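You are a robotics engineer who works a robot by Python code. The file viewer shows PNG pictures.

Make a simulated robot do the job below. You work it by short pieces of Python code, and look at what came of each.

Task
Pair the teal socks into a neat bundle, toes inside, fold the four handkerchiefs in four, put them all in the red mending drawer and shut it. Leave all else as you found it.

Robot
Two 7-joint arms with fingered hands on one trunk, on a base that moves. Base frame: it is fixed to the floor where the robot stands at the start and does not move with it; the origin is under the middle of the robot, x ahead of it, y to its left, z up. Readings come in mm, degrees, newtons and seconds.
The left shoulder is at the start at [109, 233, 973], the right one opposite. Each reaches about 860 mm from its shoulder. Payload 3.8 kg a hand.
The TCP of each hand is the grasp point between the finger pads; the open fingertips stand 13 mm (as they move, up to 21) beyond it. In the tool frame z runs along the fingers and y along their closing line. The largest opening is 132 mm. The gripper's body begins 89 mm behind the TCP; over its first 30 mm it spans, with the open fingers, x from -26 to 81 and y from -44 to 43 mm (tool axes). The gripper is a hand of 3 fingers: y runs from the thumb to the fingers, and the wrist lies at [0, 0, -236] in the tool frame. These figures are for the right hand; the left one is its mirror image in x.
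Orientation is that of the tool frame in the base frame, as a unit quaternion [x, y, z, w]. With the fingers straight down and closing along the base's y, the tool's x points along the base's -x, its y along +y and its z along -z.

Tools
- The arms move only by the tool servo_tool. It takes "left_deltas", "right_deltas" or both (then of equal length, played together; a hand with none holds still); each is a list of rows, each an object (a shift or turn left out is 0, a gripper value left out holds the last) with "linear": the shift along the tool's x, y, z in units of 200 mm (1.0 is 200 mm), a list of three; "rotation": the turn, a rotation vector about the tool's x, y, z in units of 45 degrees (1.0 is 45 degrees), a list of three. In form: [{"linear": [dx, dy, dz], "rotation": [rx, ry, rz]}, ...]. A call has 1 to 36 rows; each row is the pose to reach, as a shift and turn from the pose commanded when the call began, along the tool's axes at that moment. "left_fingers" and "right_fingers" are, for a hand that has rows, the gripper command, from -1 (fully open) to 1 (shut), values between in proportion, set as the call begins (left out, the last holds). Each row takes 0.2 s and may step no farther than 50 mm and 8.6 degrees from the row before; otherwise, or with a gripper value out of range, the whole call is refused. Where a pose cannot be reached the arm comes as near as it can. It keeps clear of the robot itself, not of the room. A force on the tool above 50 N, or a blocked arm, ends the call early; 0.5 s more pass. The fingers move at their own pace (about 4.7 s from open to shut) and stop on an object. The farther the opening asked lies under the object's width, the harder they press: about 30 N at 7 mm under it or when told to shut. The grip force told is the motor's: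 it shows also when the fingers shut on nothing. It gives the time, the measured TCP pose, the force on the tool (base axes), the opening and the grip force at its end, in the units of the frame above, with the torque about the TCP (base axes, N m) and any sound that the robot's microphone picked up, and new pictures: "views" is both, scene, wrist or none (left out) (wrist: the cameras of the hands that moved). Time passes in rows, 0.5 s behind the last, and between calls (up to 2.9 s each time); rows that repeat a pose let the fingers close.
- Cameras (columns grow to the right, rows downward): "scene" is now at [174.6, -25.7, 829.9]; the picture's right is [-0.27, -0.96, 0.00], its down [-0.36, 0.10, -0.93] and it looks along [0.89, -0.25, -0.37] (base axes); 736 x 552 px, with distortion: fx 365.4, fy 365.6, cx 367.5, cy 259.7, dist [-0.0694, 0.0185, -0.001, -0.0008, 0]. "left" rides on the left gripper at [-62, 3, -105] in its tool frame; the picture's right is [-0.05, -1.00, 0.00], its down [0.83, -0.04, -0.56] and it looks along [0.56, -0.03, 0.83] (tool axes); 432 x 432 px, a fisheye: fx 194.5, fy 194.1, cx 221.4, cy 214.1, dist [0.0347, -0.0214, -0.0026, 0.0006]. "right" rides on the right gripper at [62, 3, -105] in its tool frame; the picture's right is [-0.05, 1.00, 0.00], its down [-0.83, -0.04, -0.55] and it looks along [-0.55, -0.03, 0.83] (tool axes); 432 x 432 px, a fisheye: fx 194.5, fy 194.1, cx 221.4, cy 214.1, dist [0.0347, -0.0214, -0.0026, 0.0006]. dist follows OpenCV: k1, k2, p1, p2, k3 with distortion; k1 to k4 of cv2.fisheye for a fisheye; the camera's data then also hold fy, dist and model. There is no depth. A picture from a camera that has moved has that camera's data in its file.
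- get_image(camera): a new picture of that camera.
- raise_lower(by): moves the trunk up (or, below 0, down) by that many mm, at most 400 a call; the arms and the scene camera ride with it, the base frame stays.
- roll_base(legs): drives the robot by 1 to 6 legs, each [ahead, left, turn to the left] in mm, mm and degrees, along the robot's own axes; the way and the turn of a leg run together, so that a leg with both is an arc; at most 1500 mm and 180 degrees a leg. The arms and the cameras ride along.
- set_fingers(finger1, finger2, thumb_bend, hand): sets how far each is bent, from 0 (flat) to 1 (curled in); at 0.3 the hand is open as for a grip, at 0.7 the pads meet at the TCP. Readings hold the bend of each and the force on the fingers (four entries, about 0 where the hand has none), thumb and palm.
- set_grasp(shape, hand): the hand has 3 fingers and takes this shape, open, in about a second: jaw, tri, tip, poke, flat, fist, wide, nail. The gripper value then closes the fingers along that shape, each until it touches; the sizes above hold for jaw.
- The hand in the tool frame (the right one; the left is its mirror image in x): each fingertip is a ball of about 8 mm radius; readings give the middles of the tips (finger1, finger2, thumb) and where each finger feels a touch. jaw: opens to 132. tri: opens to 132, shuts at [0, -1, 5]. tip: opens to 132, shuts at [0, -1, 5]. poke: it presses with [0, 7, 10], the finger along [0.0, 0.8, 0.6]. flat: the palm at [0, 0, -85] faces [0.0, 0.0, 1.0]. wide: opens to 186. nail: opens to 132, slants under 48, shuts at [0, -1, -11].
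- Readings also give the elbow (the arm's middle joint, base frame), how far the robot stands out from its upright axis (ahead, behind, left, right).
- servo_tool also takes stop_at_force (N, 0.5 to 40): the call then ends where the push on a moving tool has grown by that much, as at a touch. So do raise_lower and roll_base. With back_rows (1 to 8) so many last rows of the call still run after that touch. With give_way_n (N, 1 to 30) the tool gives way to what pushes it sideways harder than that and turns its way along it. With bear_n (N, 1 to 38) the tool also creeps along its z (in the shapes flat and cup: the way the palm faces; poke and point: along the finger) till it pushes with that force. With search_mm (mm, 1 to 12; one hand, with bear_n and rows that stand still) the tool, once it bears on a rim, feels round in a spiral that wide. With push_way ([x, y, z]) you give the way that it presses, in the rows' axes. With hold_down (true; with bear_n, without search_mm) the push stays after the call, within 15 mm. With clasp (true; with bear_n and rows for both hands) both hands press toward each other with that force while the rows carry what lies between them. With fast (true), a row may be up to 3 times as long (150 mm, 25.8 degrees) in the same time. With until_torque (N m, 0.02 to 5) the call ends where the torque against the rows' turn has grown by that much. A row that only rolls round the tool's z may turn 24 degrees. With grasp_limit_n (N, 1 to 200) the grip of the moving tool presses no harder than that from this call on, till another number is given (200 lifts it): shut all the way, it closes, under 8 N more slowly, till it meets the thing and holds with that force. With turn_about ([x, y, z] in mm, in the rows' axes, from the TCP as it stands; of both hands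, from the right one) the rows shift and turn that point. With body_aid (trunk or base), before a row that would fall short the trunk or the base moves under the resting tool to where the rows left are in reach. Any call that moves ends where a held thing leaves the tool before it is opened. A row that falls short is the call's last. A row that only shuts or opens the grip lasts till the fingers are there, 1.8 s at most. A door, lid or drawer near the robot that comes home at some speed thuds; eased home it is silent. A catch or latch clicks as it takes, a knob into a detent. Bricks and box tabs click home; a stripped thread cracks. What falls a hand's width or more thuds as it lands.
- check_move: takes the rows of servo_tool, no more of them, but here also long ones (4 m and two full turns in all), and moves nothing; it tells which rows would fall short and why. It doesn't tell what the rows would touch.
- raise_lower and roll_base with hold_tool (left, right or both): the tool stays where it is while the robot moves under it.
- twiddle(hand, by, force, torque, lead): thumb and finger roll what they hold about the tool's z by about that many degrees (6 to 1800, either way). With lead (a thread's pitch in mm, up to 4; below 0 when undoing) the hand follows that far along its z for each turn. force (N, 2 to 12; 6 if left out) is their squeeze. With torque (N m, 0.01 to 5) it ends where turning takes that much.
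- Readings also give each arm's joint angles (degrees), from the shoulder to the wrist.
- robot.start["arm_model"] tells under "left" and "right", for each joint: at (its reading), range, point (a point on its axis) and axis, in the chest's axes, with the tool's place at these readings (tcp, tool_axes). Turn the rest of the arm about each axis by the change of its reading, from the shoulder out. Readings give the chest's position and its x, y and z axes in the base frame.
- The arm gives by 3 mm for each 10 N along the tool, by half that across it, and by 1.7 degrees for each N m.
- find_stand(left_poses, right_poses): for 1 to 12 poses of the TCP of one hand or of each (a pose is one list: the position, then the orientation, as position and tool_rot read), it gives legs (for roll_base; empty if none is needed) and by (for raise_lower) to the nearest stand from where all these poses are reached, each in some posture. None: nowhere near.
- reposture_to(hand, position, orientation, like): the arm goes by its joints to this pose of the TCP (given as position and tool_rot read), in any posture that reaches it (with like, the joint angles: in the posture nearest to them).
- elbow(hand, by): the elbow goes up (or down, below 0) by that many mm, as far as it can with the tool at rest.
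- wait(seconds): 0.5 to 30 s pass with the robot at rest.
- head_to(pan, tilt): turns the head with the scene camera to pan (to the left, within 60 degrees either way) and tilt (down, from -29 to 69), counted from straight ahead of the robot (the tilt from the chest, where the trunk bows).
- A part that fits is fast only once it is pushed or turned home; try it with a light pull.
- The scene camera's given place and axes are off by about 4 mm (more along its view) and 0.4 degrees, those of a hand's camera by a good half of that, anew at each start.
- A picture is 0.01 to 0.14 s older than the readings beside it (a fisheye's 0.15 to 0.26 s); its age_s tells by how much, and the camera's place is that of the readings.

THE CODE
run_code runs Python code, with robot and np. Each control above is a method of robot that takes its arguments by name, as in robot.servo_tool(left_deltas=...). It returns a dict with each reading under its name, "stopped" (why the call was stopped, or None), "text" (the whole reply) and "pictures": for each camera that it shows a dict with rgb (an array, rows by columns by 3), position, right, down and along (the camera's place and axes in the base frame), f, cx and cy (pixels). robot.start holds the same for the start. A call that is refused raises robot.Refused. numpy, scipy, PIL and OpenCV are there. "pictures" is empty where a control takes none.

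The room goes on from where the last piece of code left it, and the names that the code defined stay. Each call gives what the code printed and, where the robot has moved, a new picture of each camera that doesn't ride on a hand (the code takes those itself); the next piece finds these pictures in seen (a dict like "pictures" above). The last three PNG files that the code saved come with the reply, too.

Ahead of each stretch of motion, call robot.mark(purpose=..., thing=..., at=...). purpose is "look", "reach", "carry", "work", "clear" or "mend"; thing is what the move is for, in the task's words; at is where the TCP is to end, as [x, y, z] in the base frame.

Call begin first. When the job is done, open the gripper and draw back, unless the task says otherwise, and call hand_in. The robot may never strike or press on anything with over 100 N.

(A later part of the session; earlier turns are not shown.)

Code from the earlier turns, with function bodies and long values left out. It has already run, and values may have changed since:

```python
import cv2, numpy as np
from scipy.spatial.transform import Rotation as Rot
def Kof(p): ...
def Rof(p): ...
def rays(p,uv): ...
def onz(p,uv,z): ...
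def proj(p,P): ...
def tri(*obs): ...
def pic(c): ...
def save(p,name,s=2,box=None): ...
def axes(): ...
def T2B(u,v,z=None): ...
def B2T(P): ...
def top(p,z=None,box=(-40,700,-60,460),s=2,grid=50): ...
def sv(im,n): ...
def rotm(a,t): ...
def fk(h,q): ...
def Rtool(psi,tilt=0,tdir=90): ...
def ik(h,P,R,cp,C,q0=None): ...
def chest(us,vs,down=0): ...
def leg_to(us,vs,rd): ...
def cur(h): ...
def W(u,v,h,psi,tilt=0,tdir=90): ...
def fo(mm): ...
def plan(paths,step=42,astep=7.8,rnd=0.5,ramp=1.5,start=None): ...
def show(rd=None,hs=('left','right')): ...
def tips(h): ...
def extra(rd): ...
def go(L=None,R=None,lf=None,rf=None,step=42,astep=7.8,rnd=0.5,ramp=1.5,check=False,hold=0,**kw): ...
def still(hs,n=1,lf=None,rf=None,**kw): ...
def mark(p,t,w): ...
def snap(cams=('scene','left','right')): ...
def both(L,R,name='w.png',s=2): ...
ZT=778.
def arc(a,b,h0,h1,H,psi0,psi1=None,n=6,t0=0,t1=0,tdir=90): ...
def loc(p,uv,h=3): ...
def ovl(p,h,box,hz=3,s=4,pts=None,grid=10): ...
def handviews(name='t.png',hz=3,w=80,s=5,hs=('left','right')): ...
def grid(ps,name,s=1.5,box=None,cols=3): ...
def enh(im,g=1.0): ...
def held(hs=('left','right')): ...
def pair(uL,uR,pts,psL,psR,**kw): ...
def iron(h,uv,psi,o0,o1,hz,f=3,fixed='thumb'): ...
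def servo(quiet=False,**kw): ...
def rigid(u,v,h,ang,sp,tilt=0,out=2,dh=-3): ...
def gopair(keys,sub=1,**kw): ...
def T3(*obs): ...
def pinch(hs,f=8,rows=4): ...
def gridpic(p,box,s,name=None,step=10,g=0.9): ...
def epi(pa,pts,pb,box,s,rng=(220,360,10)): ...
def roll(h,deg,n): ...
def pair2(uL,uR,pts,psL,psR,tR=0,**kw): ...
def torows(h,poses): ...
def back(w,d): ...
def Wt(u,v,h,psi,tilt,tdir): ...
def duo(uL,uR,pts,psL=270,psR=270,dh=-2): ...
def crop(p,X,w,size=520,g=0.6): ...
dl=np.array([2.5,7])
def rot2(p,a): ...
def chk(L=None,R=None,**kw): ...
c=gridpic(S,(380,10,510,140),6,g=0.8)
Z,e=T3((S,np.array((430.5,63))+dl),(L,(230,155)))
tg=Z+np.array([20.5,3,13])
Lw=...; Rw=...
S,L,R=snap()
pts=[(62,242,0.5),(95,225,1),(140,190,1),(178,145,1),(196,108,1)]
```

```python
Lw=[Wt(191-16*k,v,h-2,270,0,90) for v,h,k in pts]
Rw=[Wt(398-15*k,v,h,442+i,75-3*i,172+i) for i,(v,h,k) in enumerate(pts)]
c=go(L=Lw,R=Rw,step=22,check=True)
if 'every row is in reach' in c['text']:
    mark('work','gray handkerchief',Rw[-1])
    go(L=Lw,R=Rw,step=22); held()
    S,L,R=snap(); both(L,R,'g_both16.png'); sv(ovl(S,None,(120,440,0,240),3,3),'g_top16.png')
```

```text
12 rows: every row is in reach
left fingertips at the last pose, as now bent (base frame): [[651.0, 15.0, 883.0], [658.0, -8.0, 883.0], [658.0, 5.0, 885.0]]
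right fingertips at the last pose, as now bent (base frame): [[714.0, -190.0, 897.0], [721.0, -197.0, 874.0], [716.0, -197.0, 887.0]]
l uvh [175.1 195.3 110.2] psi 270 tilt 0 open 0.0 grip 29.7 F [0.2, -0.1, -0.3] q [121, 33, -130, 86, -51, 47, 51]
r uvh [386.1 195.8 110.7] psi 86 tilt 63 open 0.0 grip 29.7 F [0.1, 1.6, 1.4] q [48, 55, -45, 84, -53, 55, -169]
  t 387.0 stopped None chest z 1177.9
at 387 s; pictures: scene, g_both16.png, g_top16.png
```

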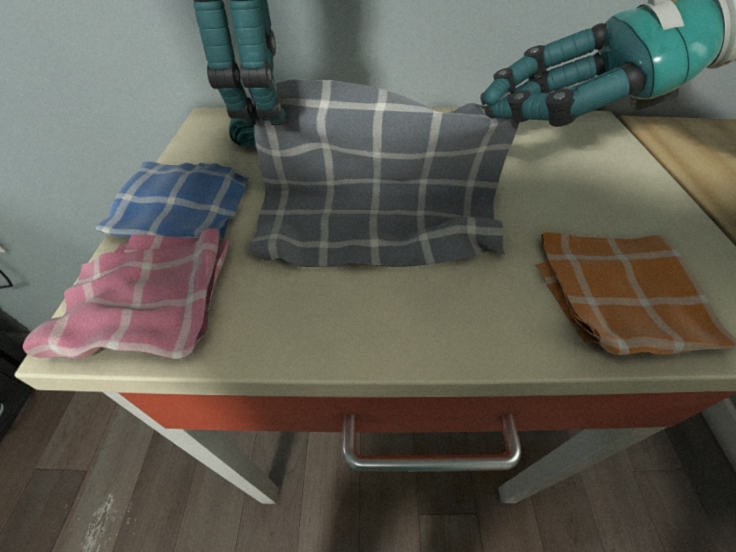

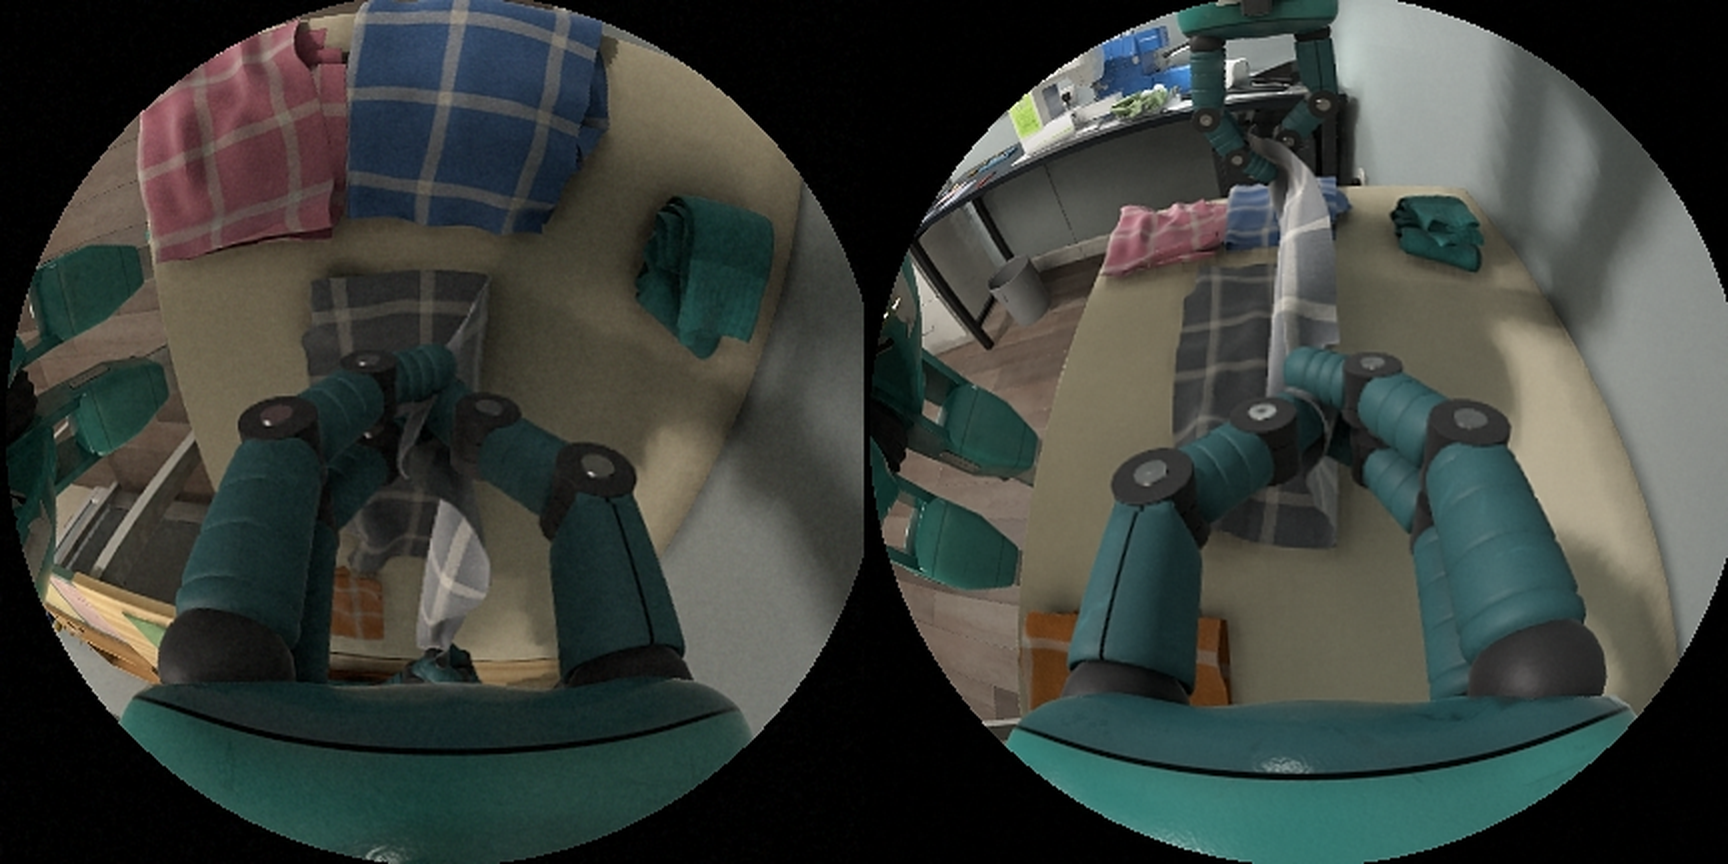

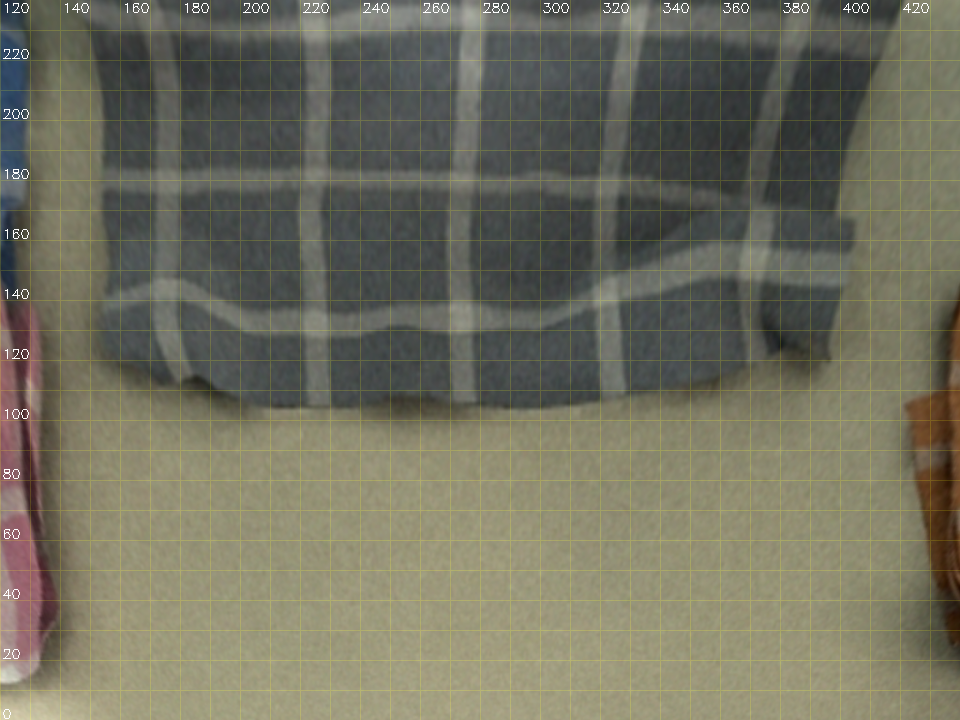

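```python
UX=T2B(1,0,0)-T2B(0,0,0)
def lean(u,v,h,psi,tilt,tdir,deg):
    Rm=Rot.from_rotvec(UX*np.radians(deg)).as_matrix()@Rtool(psi,tilt,tdir)
    return back((T2B(u,v,ZT+h),Rm),5)
pts=[(176,92,7,60),(155,64,15,56),(140,38,22,52),(132,19,26,49)]
Lw=[Wt(173.5,v,h-3,270,t,90) for v,h,t,_ in pts]
Rw=[lean(382,v,h,447,tl,177,t*0.85) for v,h,t,tl in pts]
c=go(L=Lw,R=Rw,step=[22,22,20,12],check=True)
if 'every row is in reach' in c['text']:
    mark('work','gray handkerchief',Rw[-1])
    go(L=Lw,R=Rw,step=[22,22,20,12]); held()
    S,L,R=snap(); both(L,R,'g_both17.png'); save(S,'g_s17.png',3,(200,120,600,340))
```

```text
8 rows: every row is in reach
left fingertips at the last pose, as now bent (base frame): [[590.0, -1.0, 792.0], [597.0, -24.0, 792.0], [596.0, -12.0, 796.0]]
right fingertips at the last pose, as now bent (base frame): [[648.0, -206.0, 806.0], [663.0, -216.0, 789.0], [653.0, -215.0, 799.0]]
l uvh [174.5 130.   20.2] psi 270 tilt 26 open 0.0 grip 30.0 F [0.6, 0.2, 0.2] q [110, 32, -129, 116, -135, 50, 132]
r uvh [386.1 129.8  22. ] psi 87 tilt 54 open 0.0 grip 22.2 F [0.1, 1.8, 1.4] q [37, 62, -55, 106, -83, 27, -165]
  t 389.2 stopped None chest z 1177.5
at 389 s; pictures: scene, g_both17.png, g_s17.png
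```

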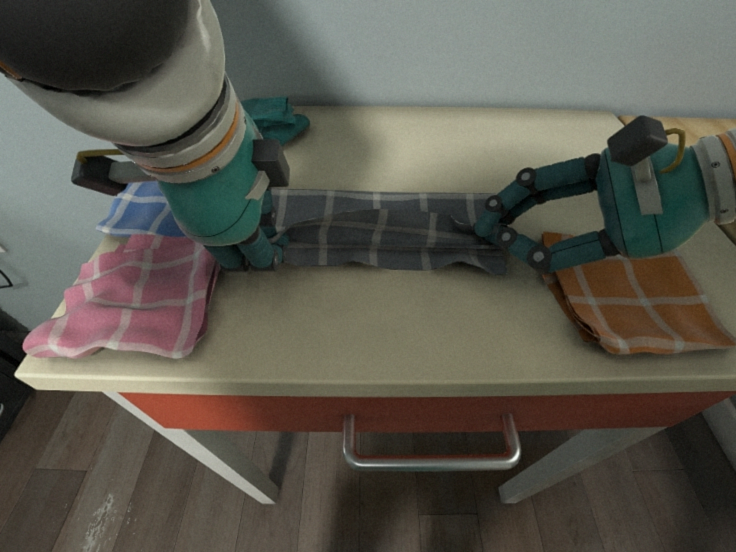

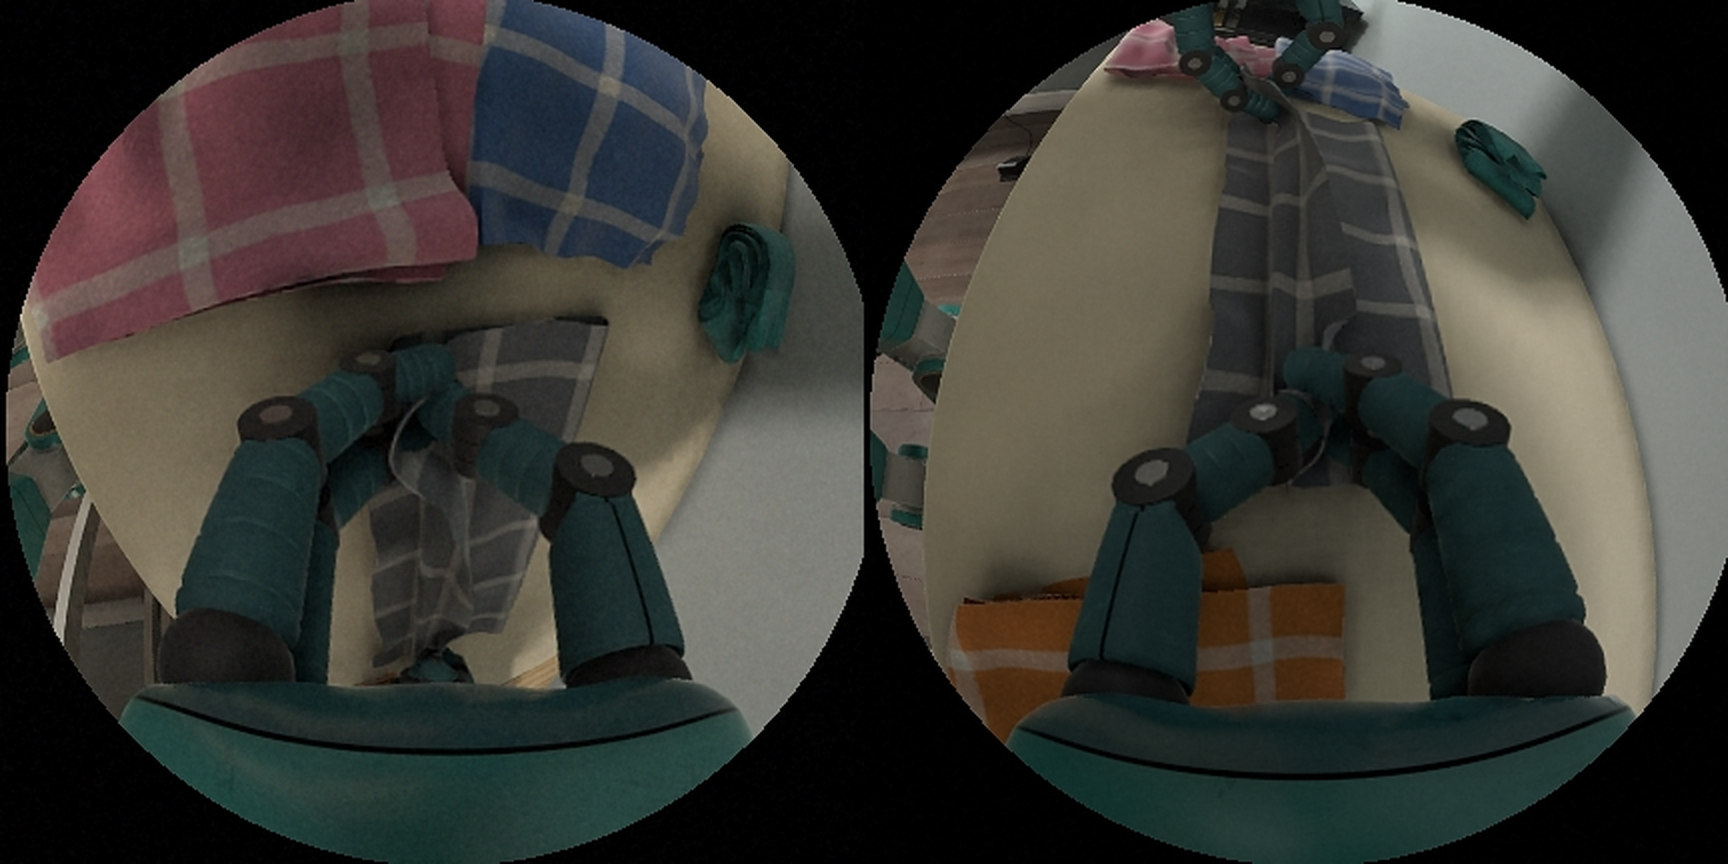

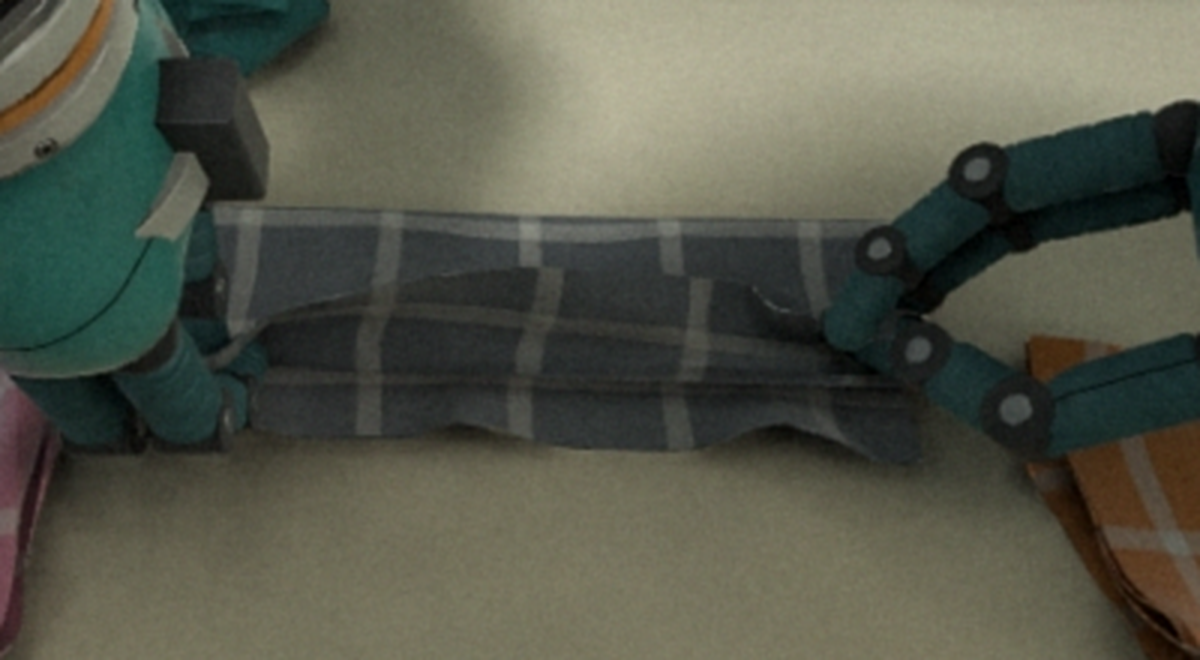

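```python
a=ovl(S,None,(130,430,70,240),3,4); b=ovl(R,None,(130,430,70,240),3,4)
sv(np.concatenate([a,b],0),'g_top17.png')
gridpic(R,(150,30,310,210),6,'g_r17.png',g=0.6)
print(T3((S,(382,209)),(R,(242,135))),T3((S,(375,248)),(R,(205,142))),T3((S,(376,196)),(R,(279,157))),T3((S,(374,269)),(R,(173,140))))
```

```text
(array([286.8, 183.3,  -9.6]), [10.3, 10.3]) (array([281.1, 150.6, -36.6]), [11.6, 11.6]) (array([280.6, 259.3, -48.6]), [7.5, 7.5]) (array([282.4, 115.7, -33.3]), [14.7, 14.7])
at 389 s; pictures: g_top17.png, g_r17.png
```

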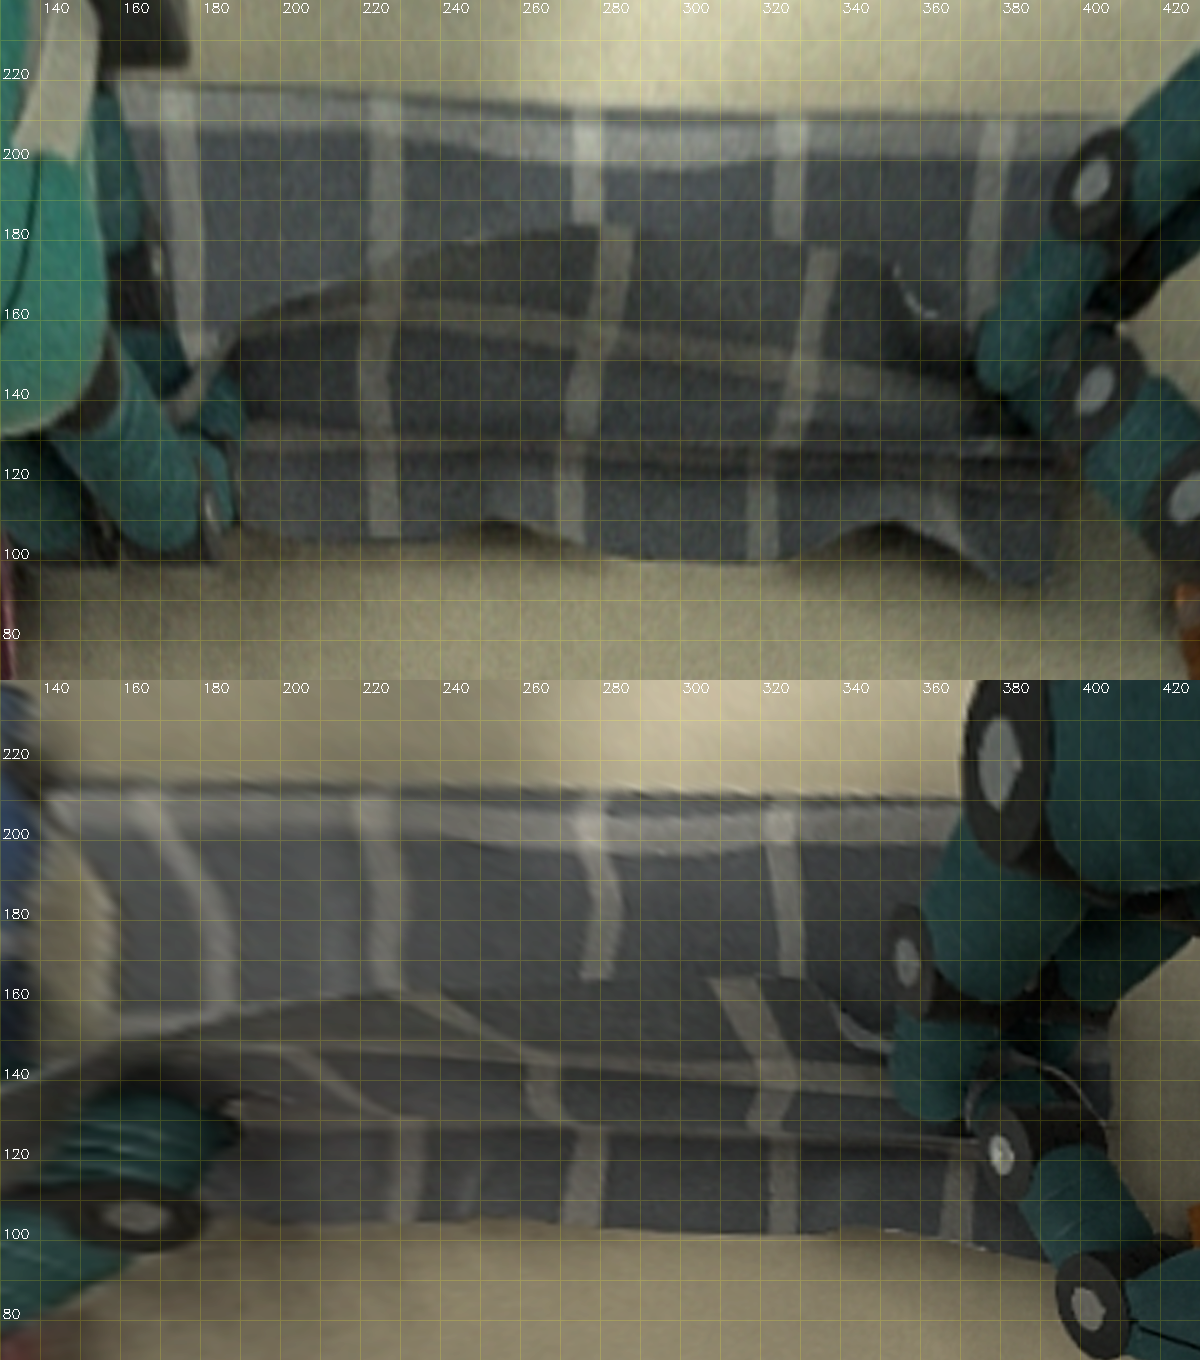

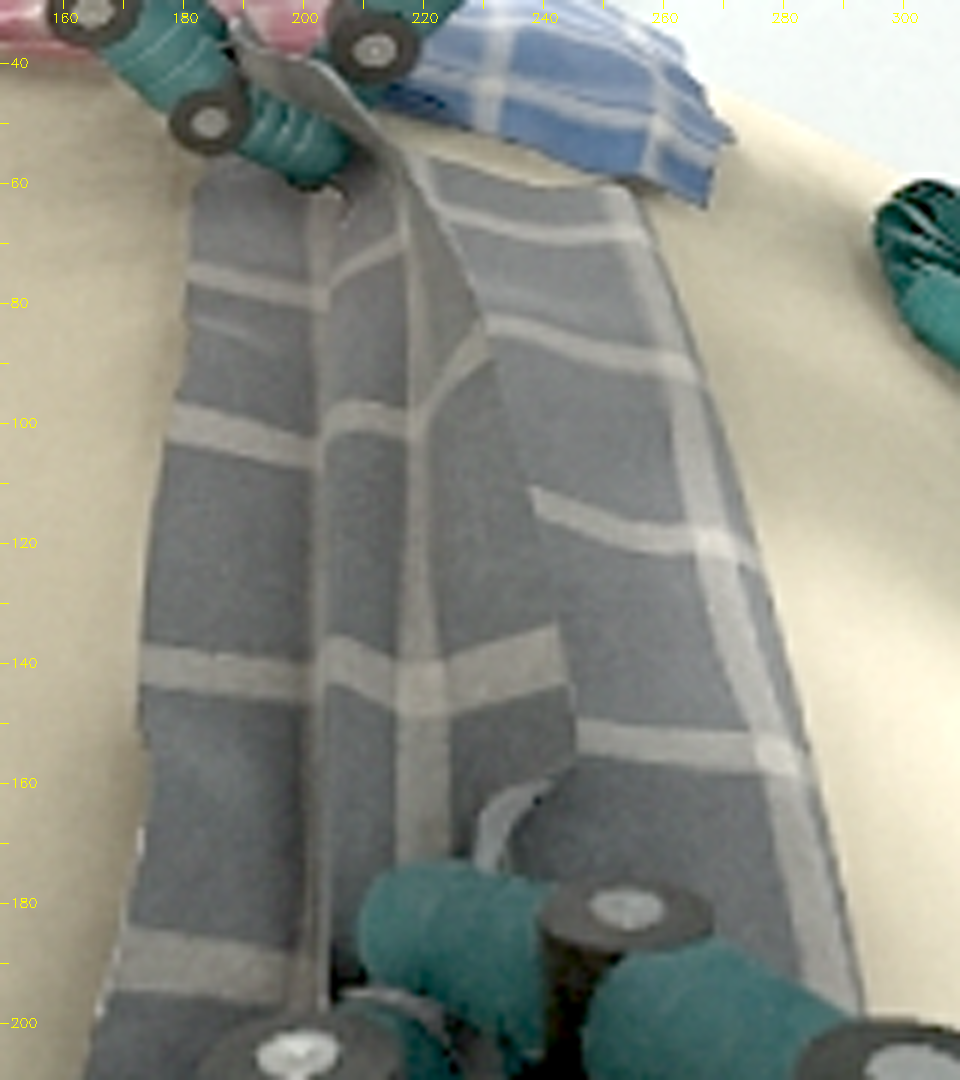

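```python
pts=[(133,55,20,52),(170,95,8,58),(215,100,0,60),(248,78,0,60)]
Lw=[Wt(173.5,v,h-3,270,t,90) for v,h,t,_ in pts]
Rw=[lean(383,v,h,447,tl,177,t*0.85) for v,h,t,tl in pts]
c=go(L=Lw,R=Rw,step=24,check=True)
if 'every row is in reach' in c['text']:
    mark('mend','gray handkerchief',Rw[-1])
    go(L=Lw,R=Rw,step=24); held()
    S,L,R=snap(); both(L,R,'g_both18.png'); sv(ovl(S,None,(130,430,70,300),3,4),'g_top18.png')
```

```text
9 rows: every row is in reach
left fingertips at the last pose, as now bent (base frame): [[701.0, 31.0, 854.0], [707.0, 8.0, 854.0], [707.0, 21.0, 856.0]]
right fingertips at the last pose, as now bent (base frame): [[765.0, -176.0, 866.0], [772.0, -184.0, 844.0], [767.0, -184.0, 857.0]]
l uvh [173.1 247.4  80.9] psi 270 tilt 0 open 0.0 grip 29.6 F [0.1, -0.6, -0.5] q [106, 34, -112, 70, -65, 60, 49]
r uvh [387.5 248.2  80.4] psi 87 tilt 60 open 0.0 grip 30.6 F [0.2, 1.5, 1.2] q [53, 43, -40, 64, -61, 67, -172]
  t 391.7 stopped None chest z 1177.1
at 392 s; pictures: scene, g_both18.png, g_top18.png
```

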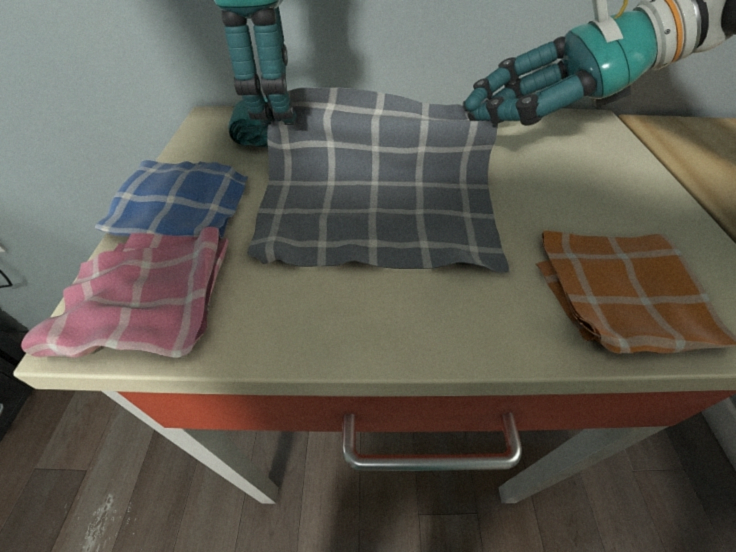

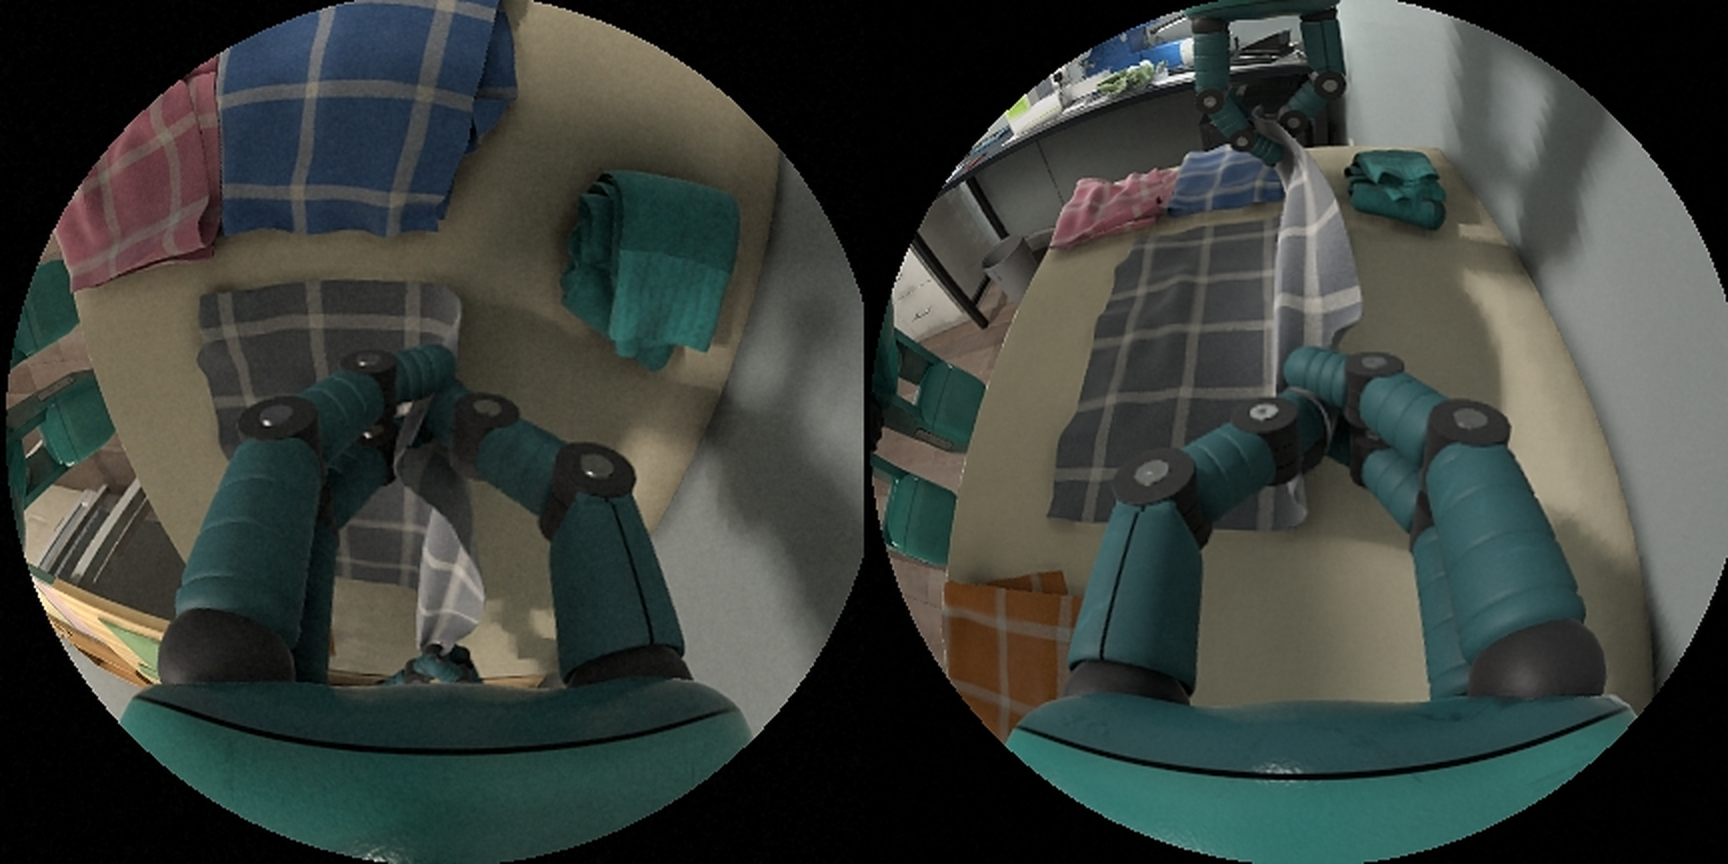

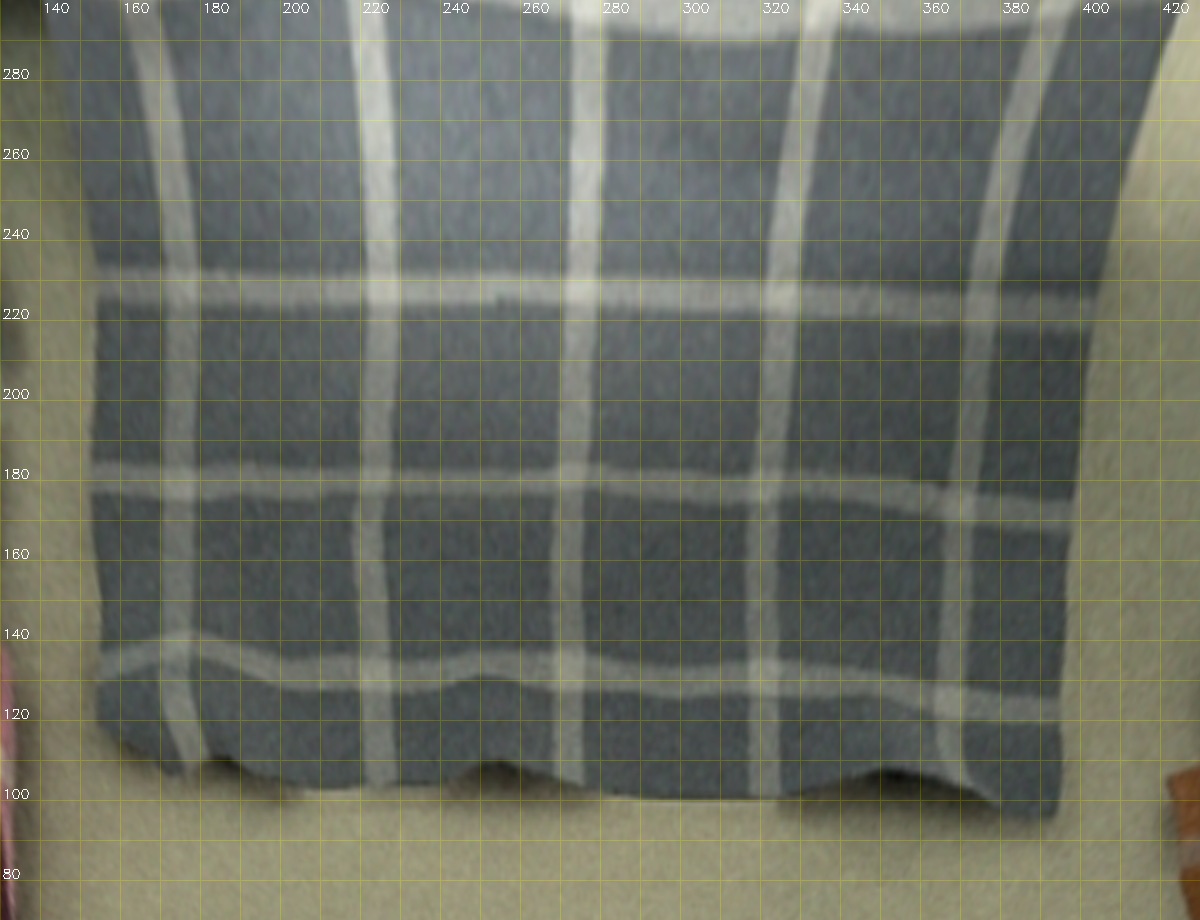

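```python
pts=[(226,96,2,60),(190,93,8,58),(158,74,16,55),(137,45,23,52),(127,19,27,49)]
Lw=[Wt(173.5,v+4*min(1,i/2),h-3,270,t,90) for i,(v,h,t,_) in enumerate(pts)]
Rw=[lean(383-0.5*i,v-2*min(1,i/2),h,447,tl,177,t*0.85) for i,(v,h,t,tl) in enumerate(pts)]
c=go(L=Lw,R=Rw,step=[22,24,24,22,13],check=True)
if 'every row is in reach' in c['text']:
    mark('work','gray handkerchief',Rw[-1])
    go(L=Lw,R=Rw,step=[22,24,24,22,13]); held()
    S,L,R=snap(); save(S,'g_s19.png',3,(200,120,600,340)); gridpic(R,(150,30,310,210),5,'g_r19.png',g=0.6)
    a=ovl(S,None,(130,430,70,250),3,4); sv(a,'g_top19.png')
```

```text
10 rows: every row is in reach
left fingertips at the last pose, as now bent (base frame): [[589.0, 0.0, 792.0], [596.0, -23.0, 792.0], [595.0, -11.0, 796.0]]
right fingertips at the last pose, as now bent (base frame): [[642.0, -205.0, 805.0], [656.0, -216.0, 788.0], [646.0, -214.0, 798.0]]
l uvh [173.3 128.9  21.1] psi 270 tilt 27 open 0.0 grip 29.9 F [1.2, 0.6, 0.0] q [107, 35, -125, 118, -137, 54, 129]
r uvh [383.7 123.4  22.2] psi 87 tilt 54 open 0.0 grip 27.1 F [-0.1, 1.9, 1.3] q [30, 58, -44, 108, -92, 33, -161]
  t 394.1 stopped None chest z 1177.8
at 394 s; pictures: scene, g_s19.png, g_r19.png, g_top19.png
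```

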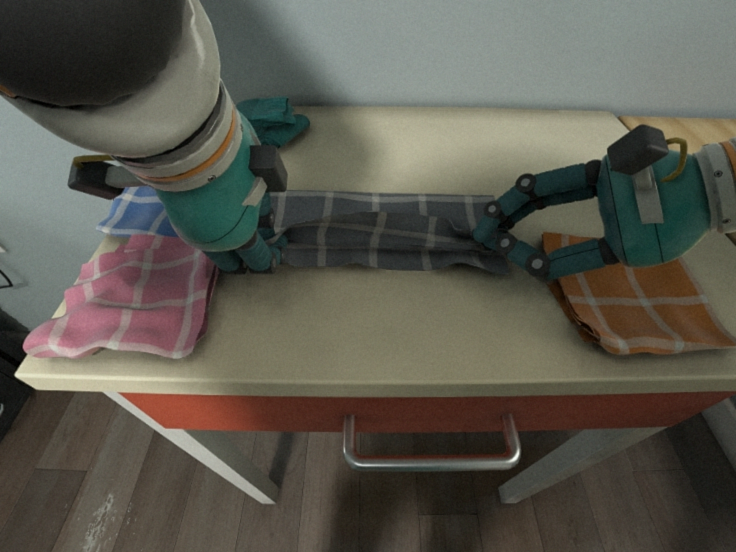

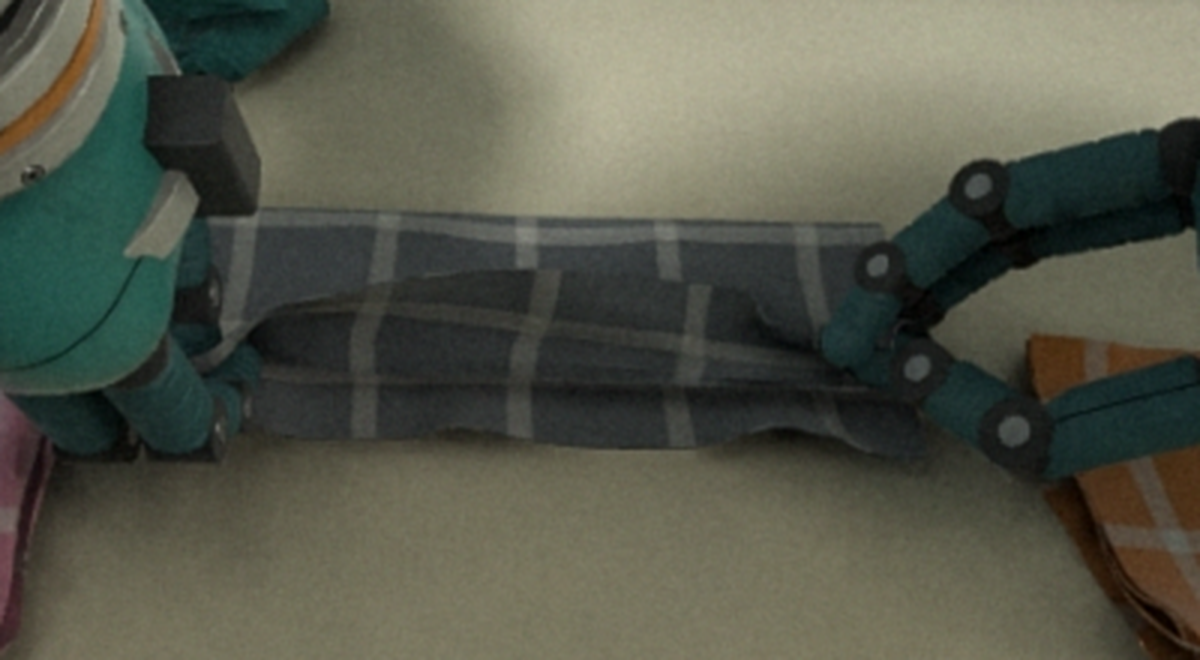

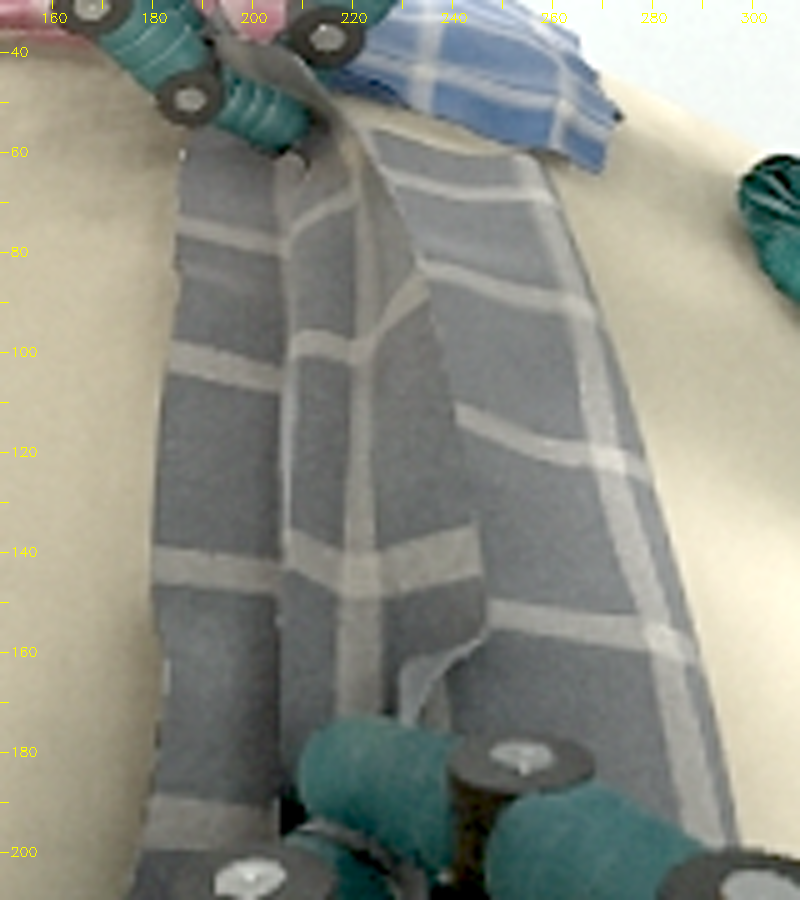

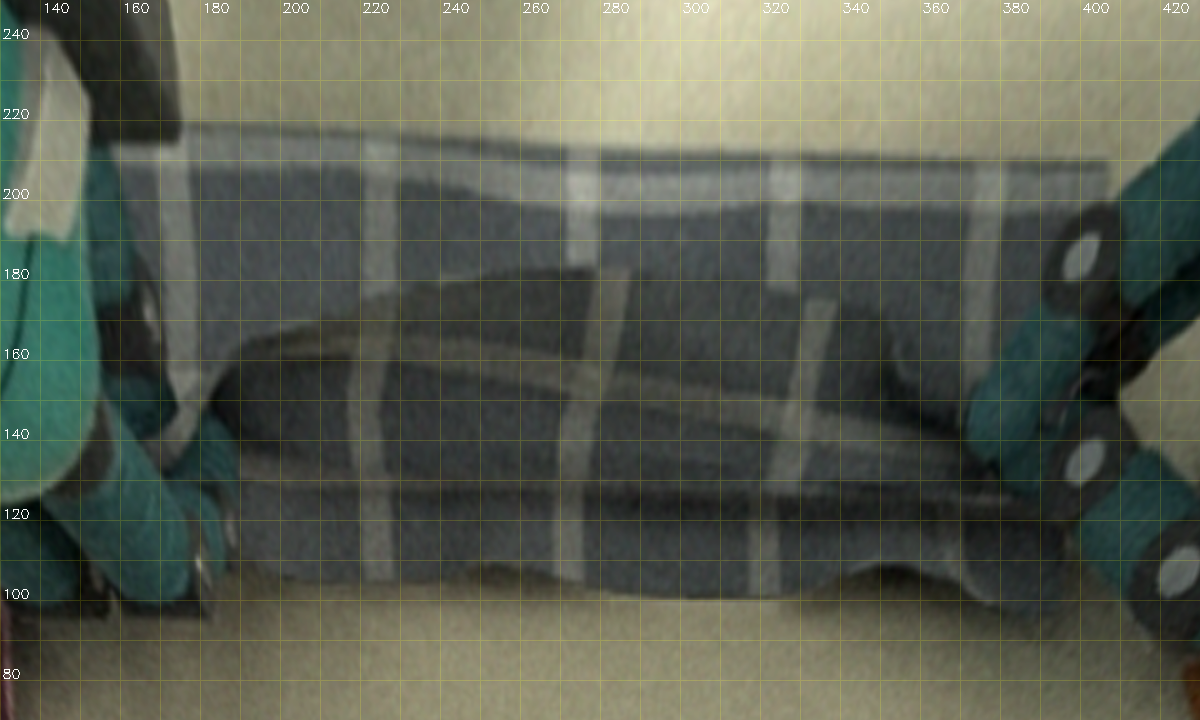

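```python
pts=[(112,27,30,49),(97,19,34,48)]
Lw=[Wt(171.5,v+5,h-3,270,t,90) for v,h,t,_ in pts]
Rw=[lean(383.5,v-2,h+1,447,tl,177,t*0.8) for v,h,t,tl in pts]
c=go(L=Lw,R=Rw,step=10,check=True)
if 'every row is in reach' in c['text']:
    mark('work','gray handkerchief',Rw[-1])
    go(L=Lw,R=Rw,step=10); held()
    S,L,R=snap(); save(S,'g_s20.png',3,(200,120,600,340)); gridpic(R,(150,30,310,210),5,'g_r20.png',g=0.6)
    a=ovl(S,None,(130,430,50,230),3,4); sv(a,'g_top20.png')
```

```text
5 rows: every row is in reach
left fingertips at the last pose, as now bent (base frame): [[561.0, -6.0, 791.0], [568.0, -30.0, 791.0], [565.0, -18.0, 795.0]]
right fingertips at the last pose, as now bent (base frame): [[614.0, -217.0, 806.0], [629.0, -228.0, 790.0], [619.0, -226.0, 799.0]]
l uvh [171.9  98.8  19.4] psi 270 tilt 34 open 0.0 grip 30.3 F [1.3, -1.8, 0.0] q [103, 32, -126, 125, -149, 68, 140]
r uvh [387.2  93.4  22.5] psi 86 tilt 55 open 0.0 grip 30.3 F [-0.2, 4.0, 1.3] q [24, 60, -44, 115, -102, 28, -156]
  t 395.7 stopped None chest z 1177.6
at 396 s; pictures: scene, g_s20.png, g_r20.png, g_top20.png
```

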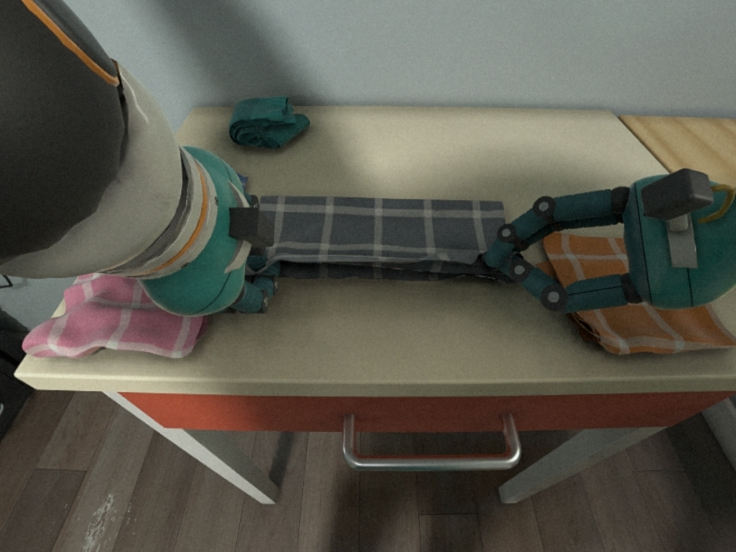

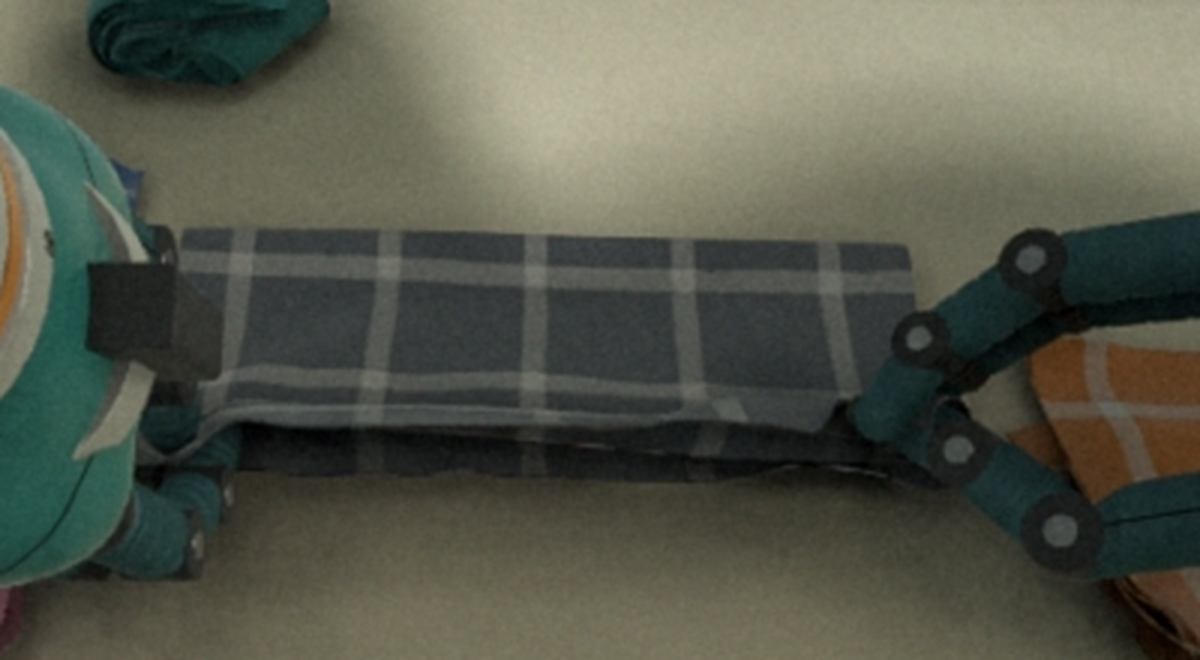

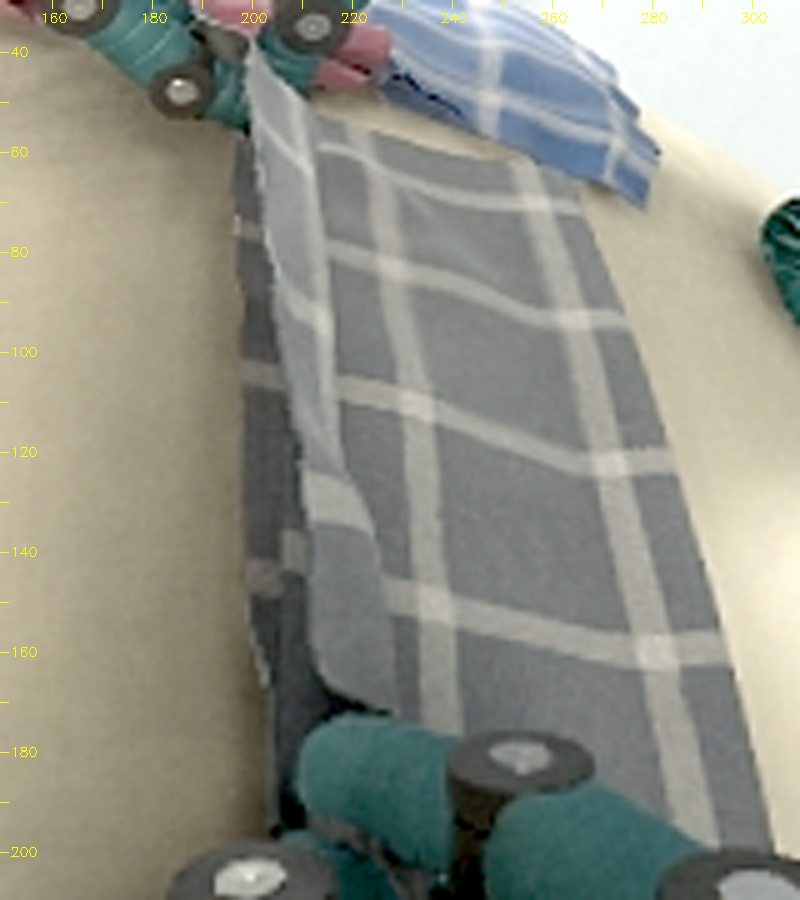

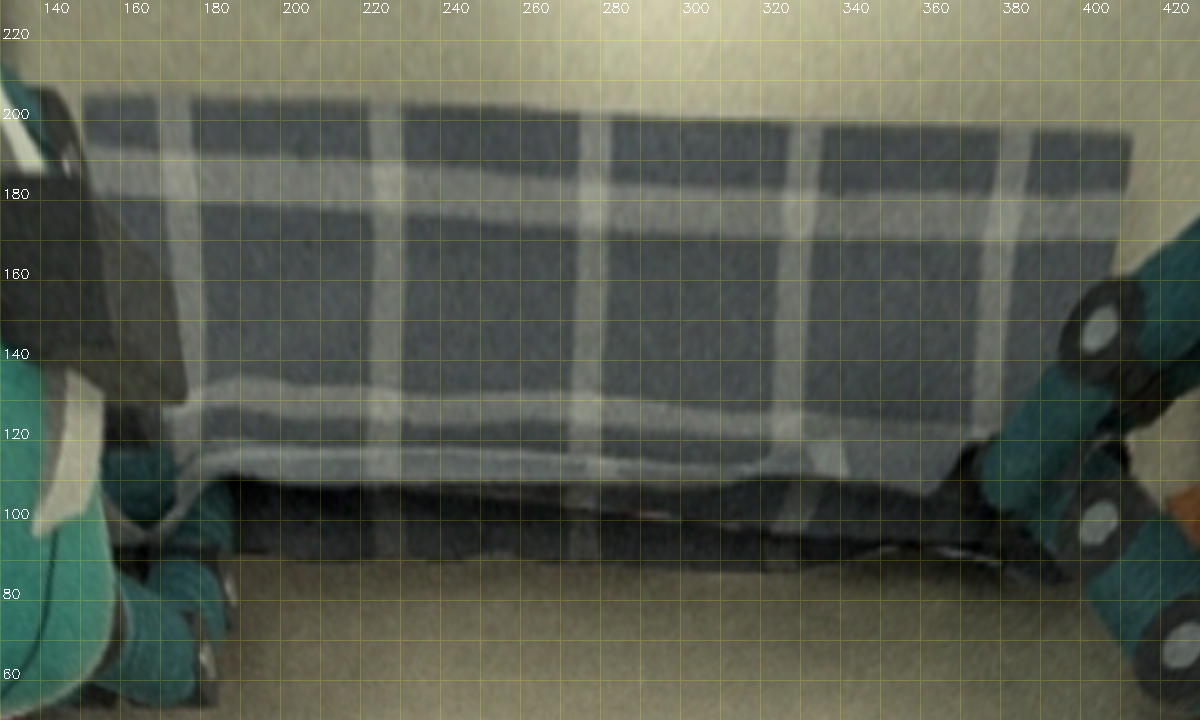

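```python
show()
S,L,R=snap()
for n,s_,r_ in (('crease',(378.7,198.3),(284,122)),('mid stripe',(378.7,212),(271,122.5)),('4th stripe',(378.3,249.7),(233,110)),('top edge u278',(378,262.3),(207,90)),('top edge u330',(447,260),(210,128)),('bottom edge',(378,278),(198,104)),('crease330',(427.3,200),(294,160)),('mid330',(428,213.3),(281,160)),('4th330',(430.7,251.7),(236,151))):
    print(n,T3((S,np.array(s_)+[3,-1]),(R,r_)))
both(L,R,'g_both20.png'); gridpic(L,(150,120,330,340),5,'g_l20.png',g=0.55); gridpic(S,(440,170,560,310),7,'g_s20b.png',g=0.55)
```

```text
l uvh [171.9  98.8  19.4] psi 270 tilt 34 open 0.0 grip 30.3 F [1.3, -1.8, 0.0] q [103, 32, -126, 125, -149, 68, 140]
r uvh [387.2  93.4  22.5] psi 86 tilt 55 open 0.0 grip 30.3 F [-0.2, 4.0, 1.3] q [24, 60, -44, 115, -102, 28, -156]
  t 395.7 stopped None chest z 1177.6
crease (array([282. , 186.7,  14.7]), [0.6, 0.6])
mid stripe (array([281.9, 173.7,   7.2]), [0.7, 0.7])
4th stripe (array([280. , 125.3,   4.7]), [1.2, 1.2])
top edge u278 (array([278.7,  92.8,  20.9]), [0.5, 0.5])
top edge u330 (array([334.7,  87.3,  30.7]), [0.2, 0.2])
bottom edge (array([279.2,  91. ,   2. ]), [0.5, 0.5])
crease330 (array([332.3, 185. ,  14.1]), [0.4, 0.4])
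mid330 (array([332.1, 171.7,   8.2]), [0.0, 0.0])
4th330 (array([329.5, 123.4,   2.8]), [0.4, 0.4])
at 396 s; pictures: g_both20.png, g_l20.png, g_s20b.png
```

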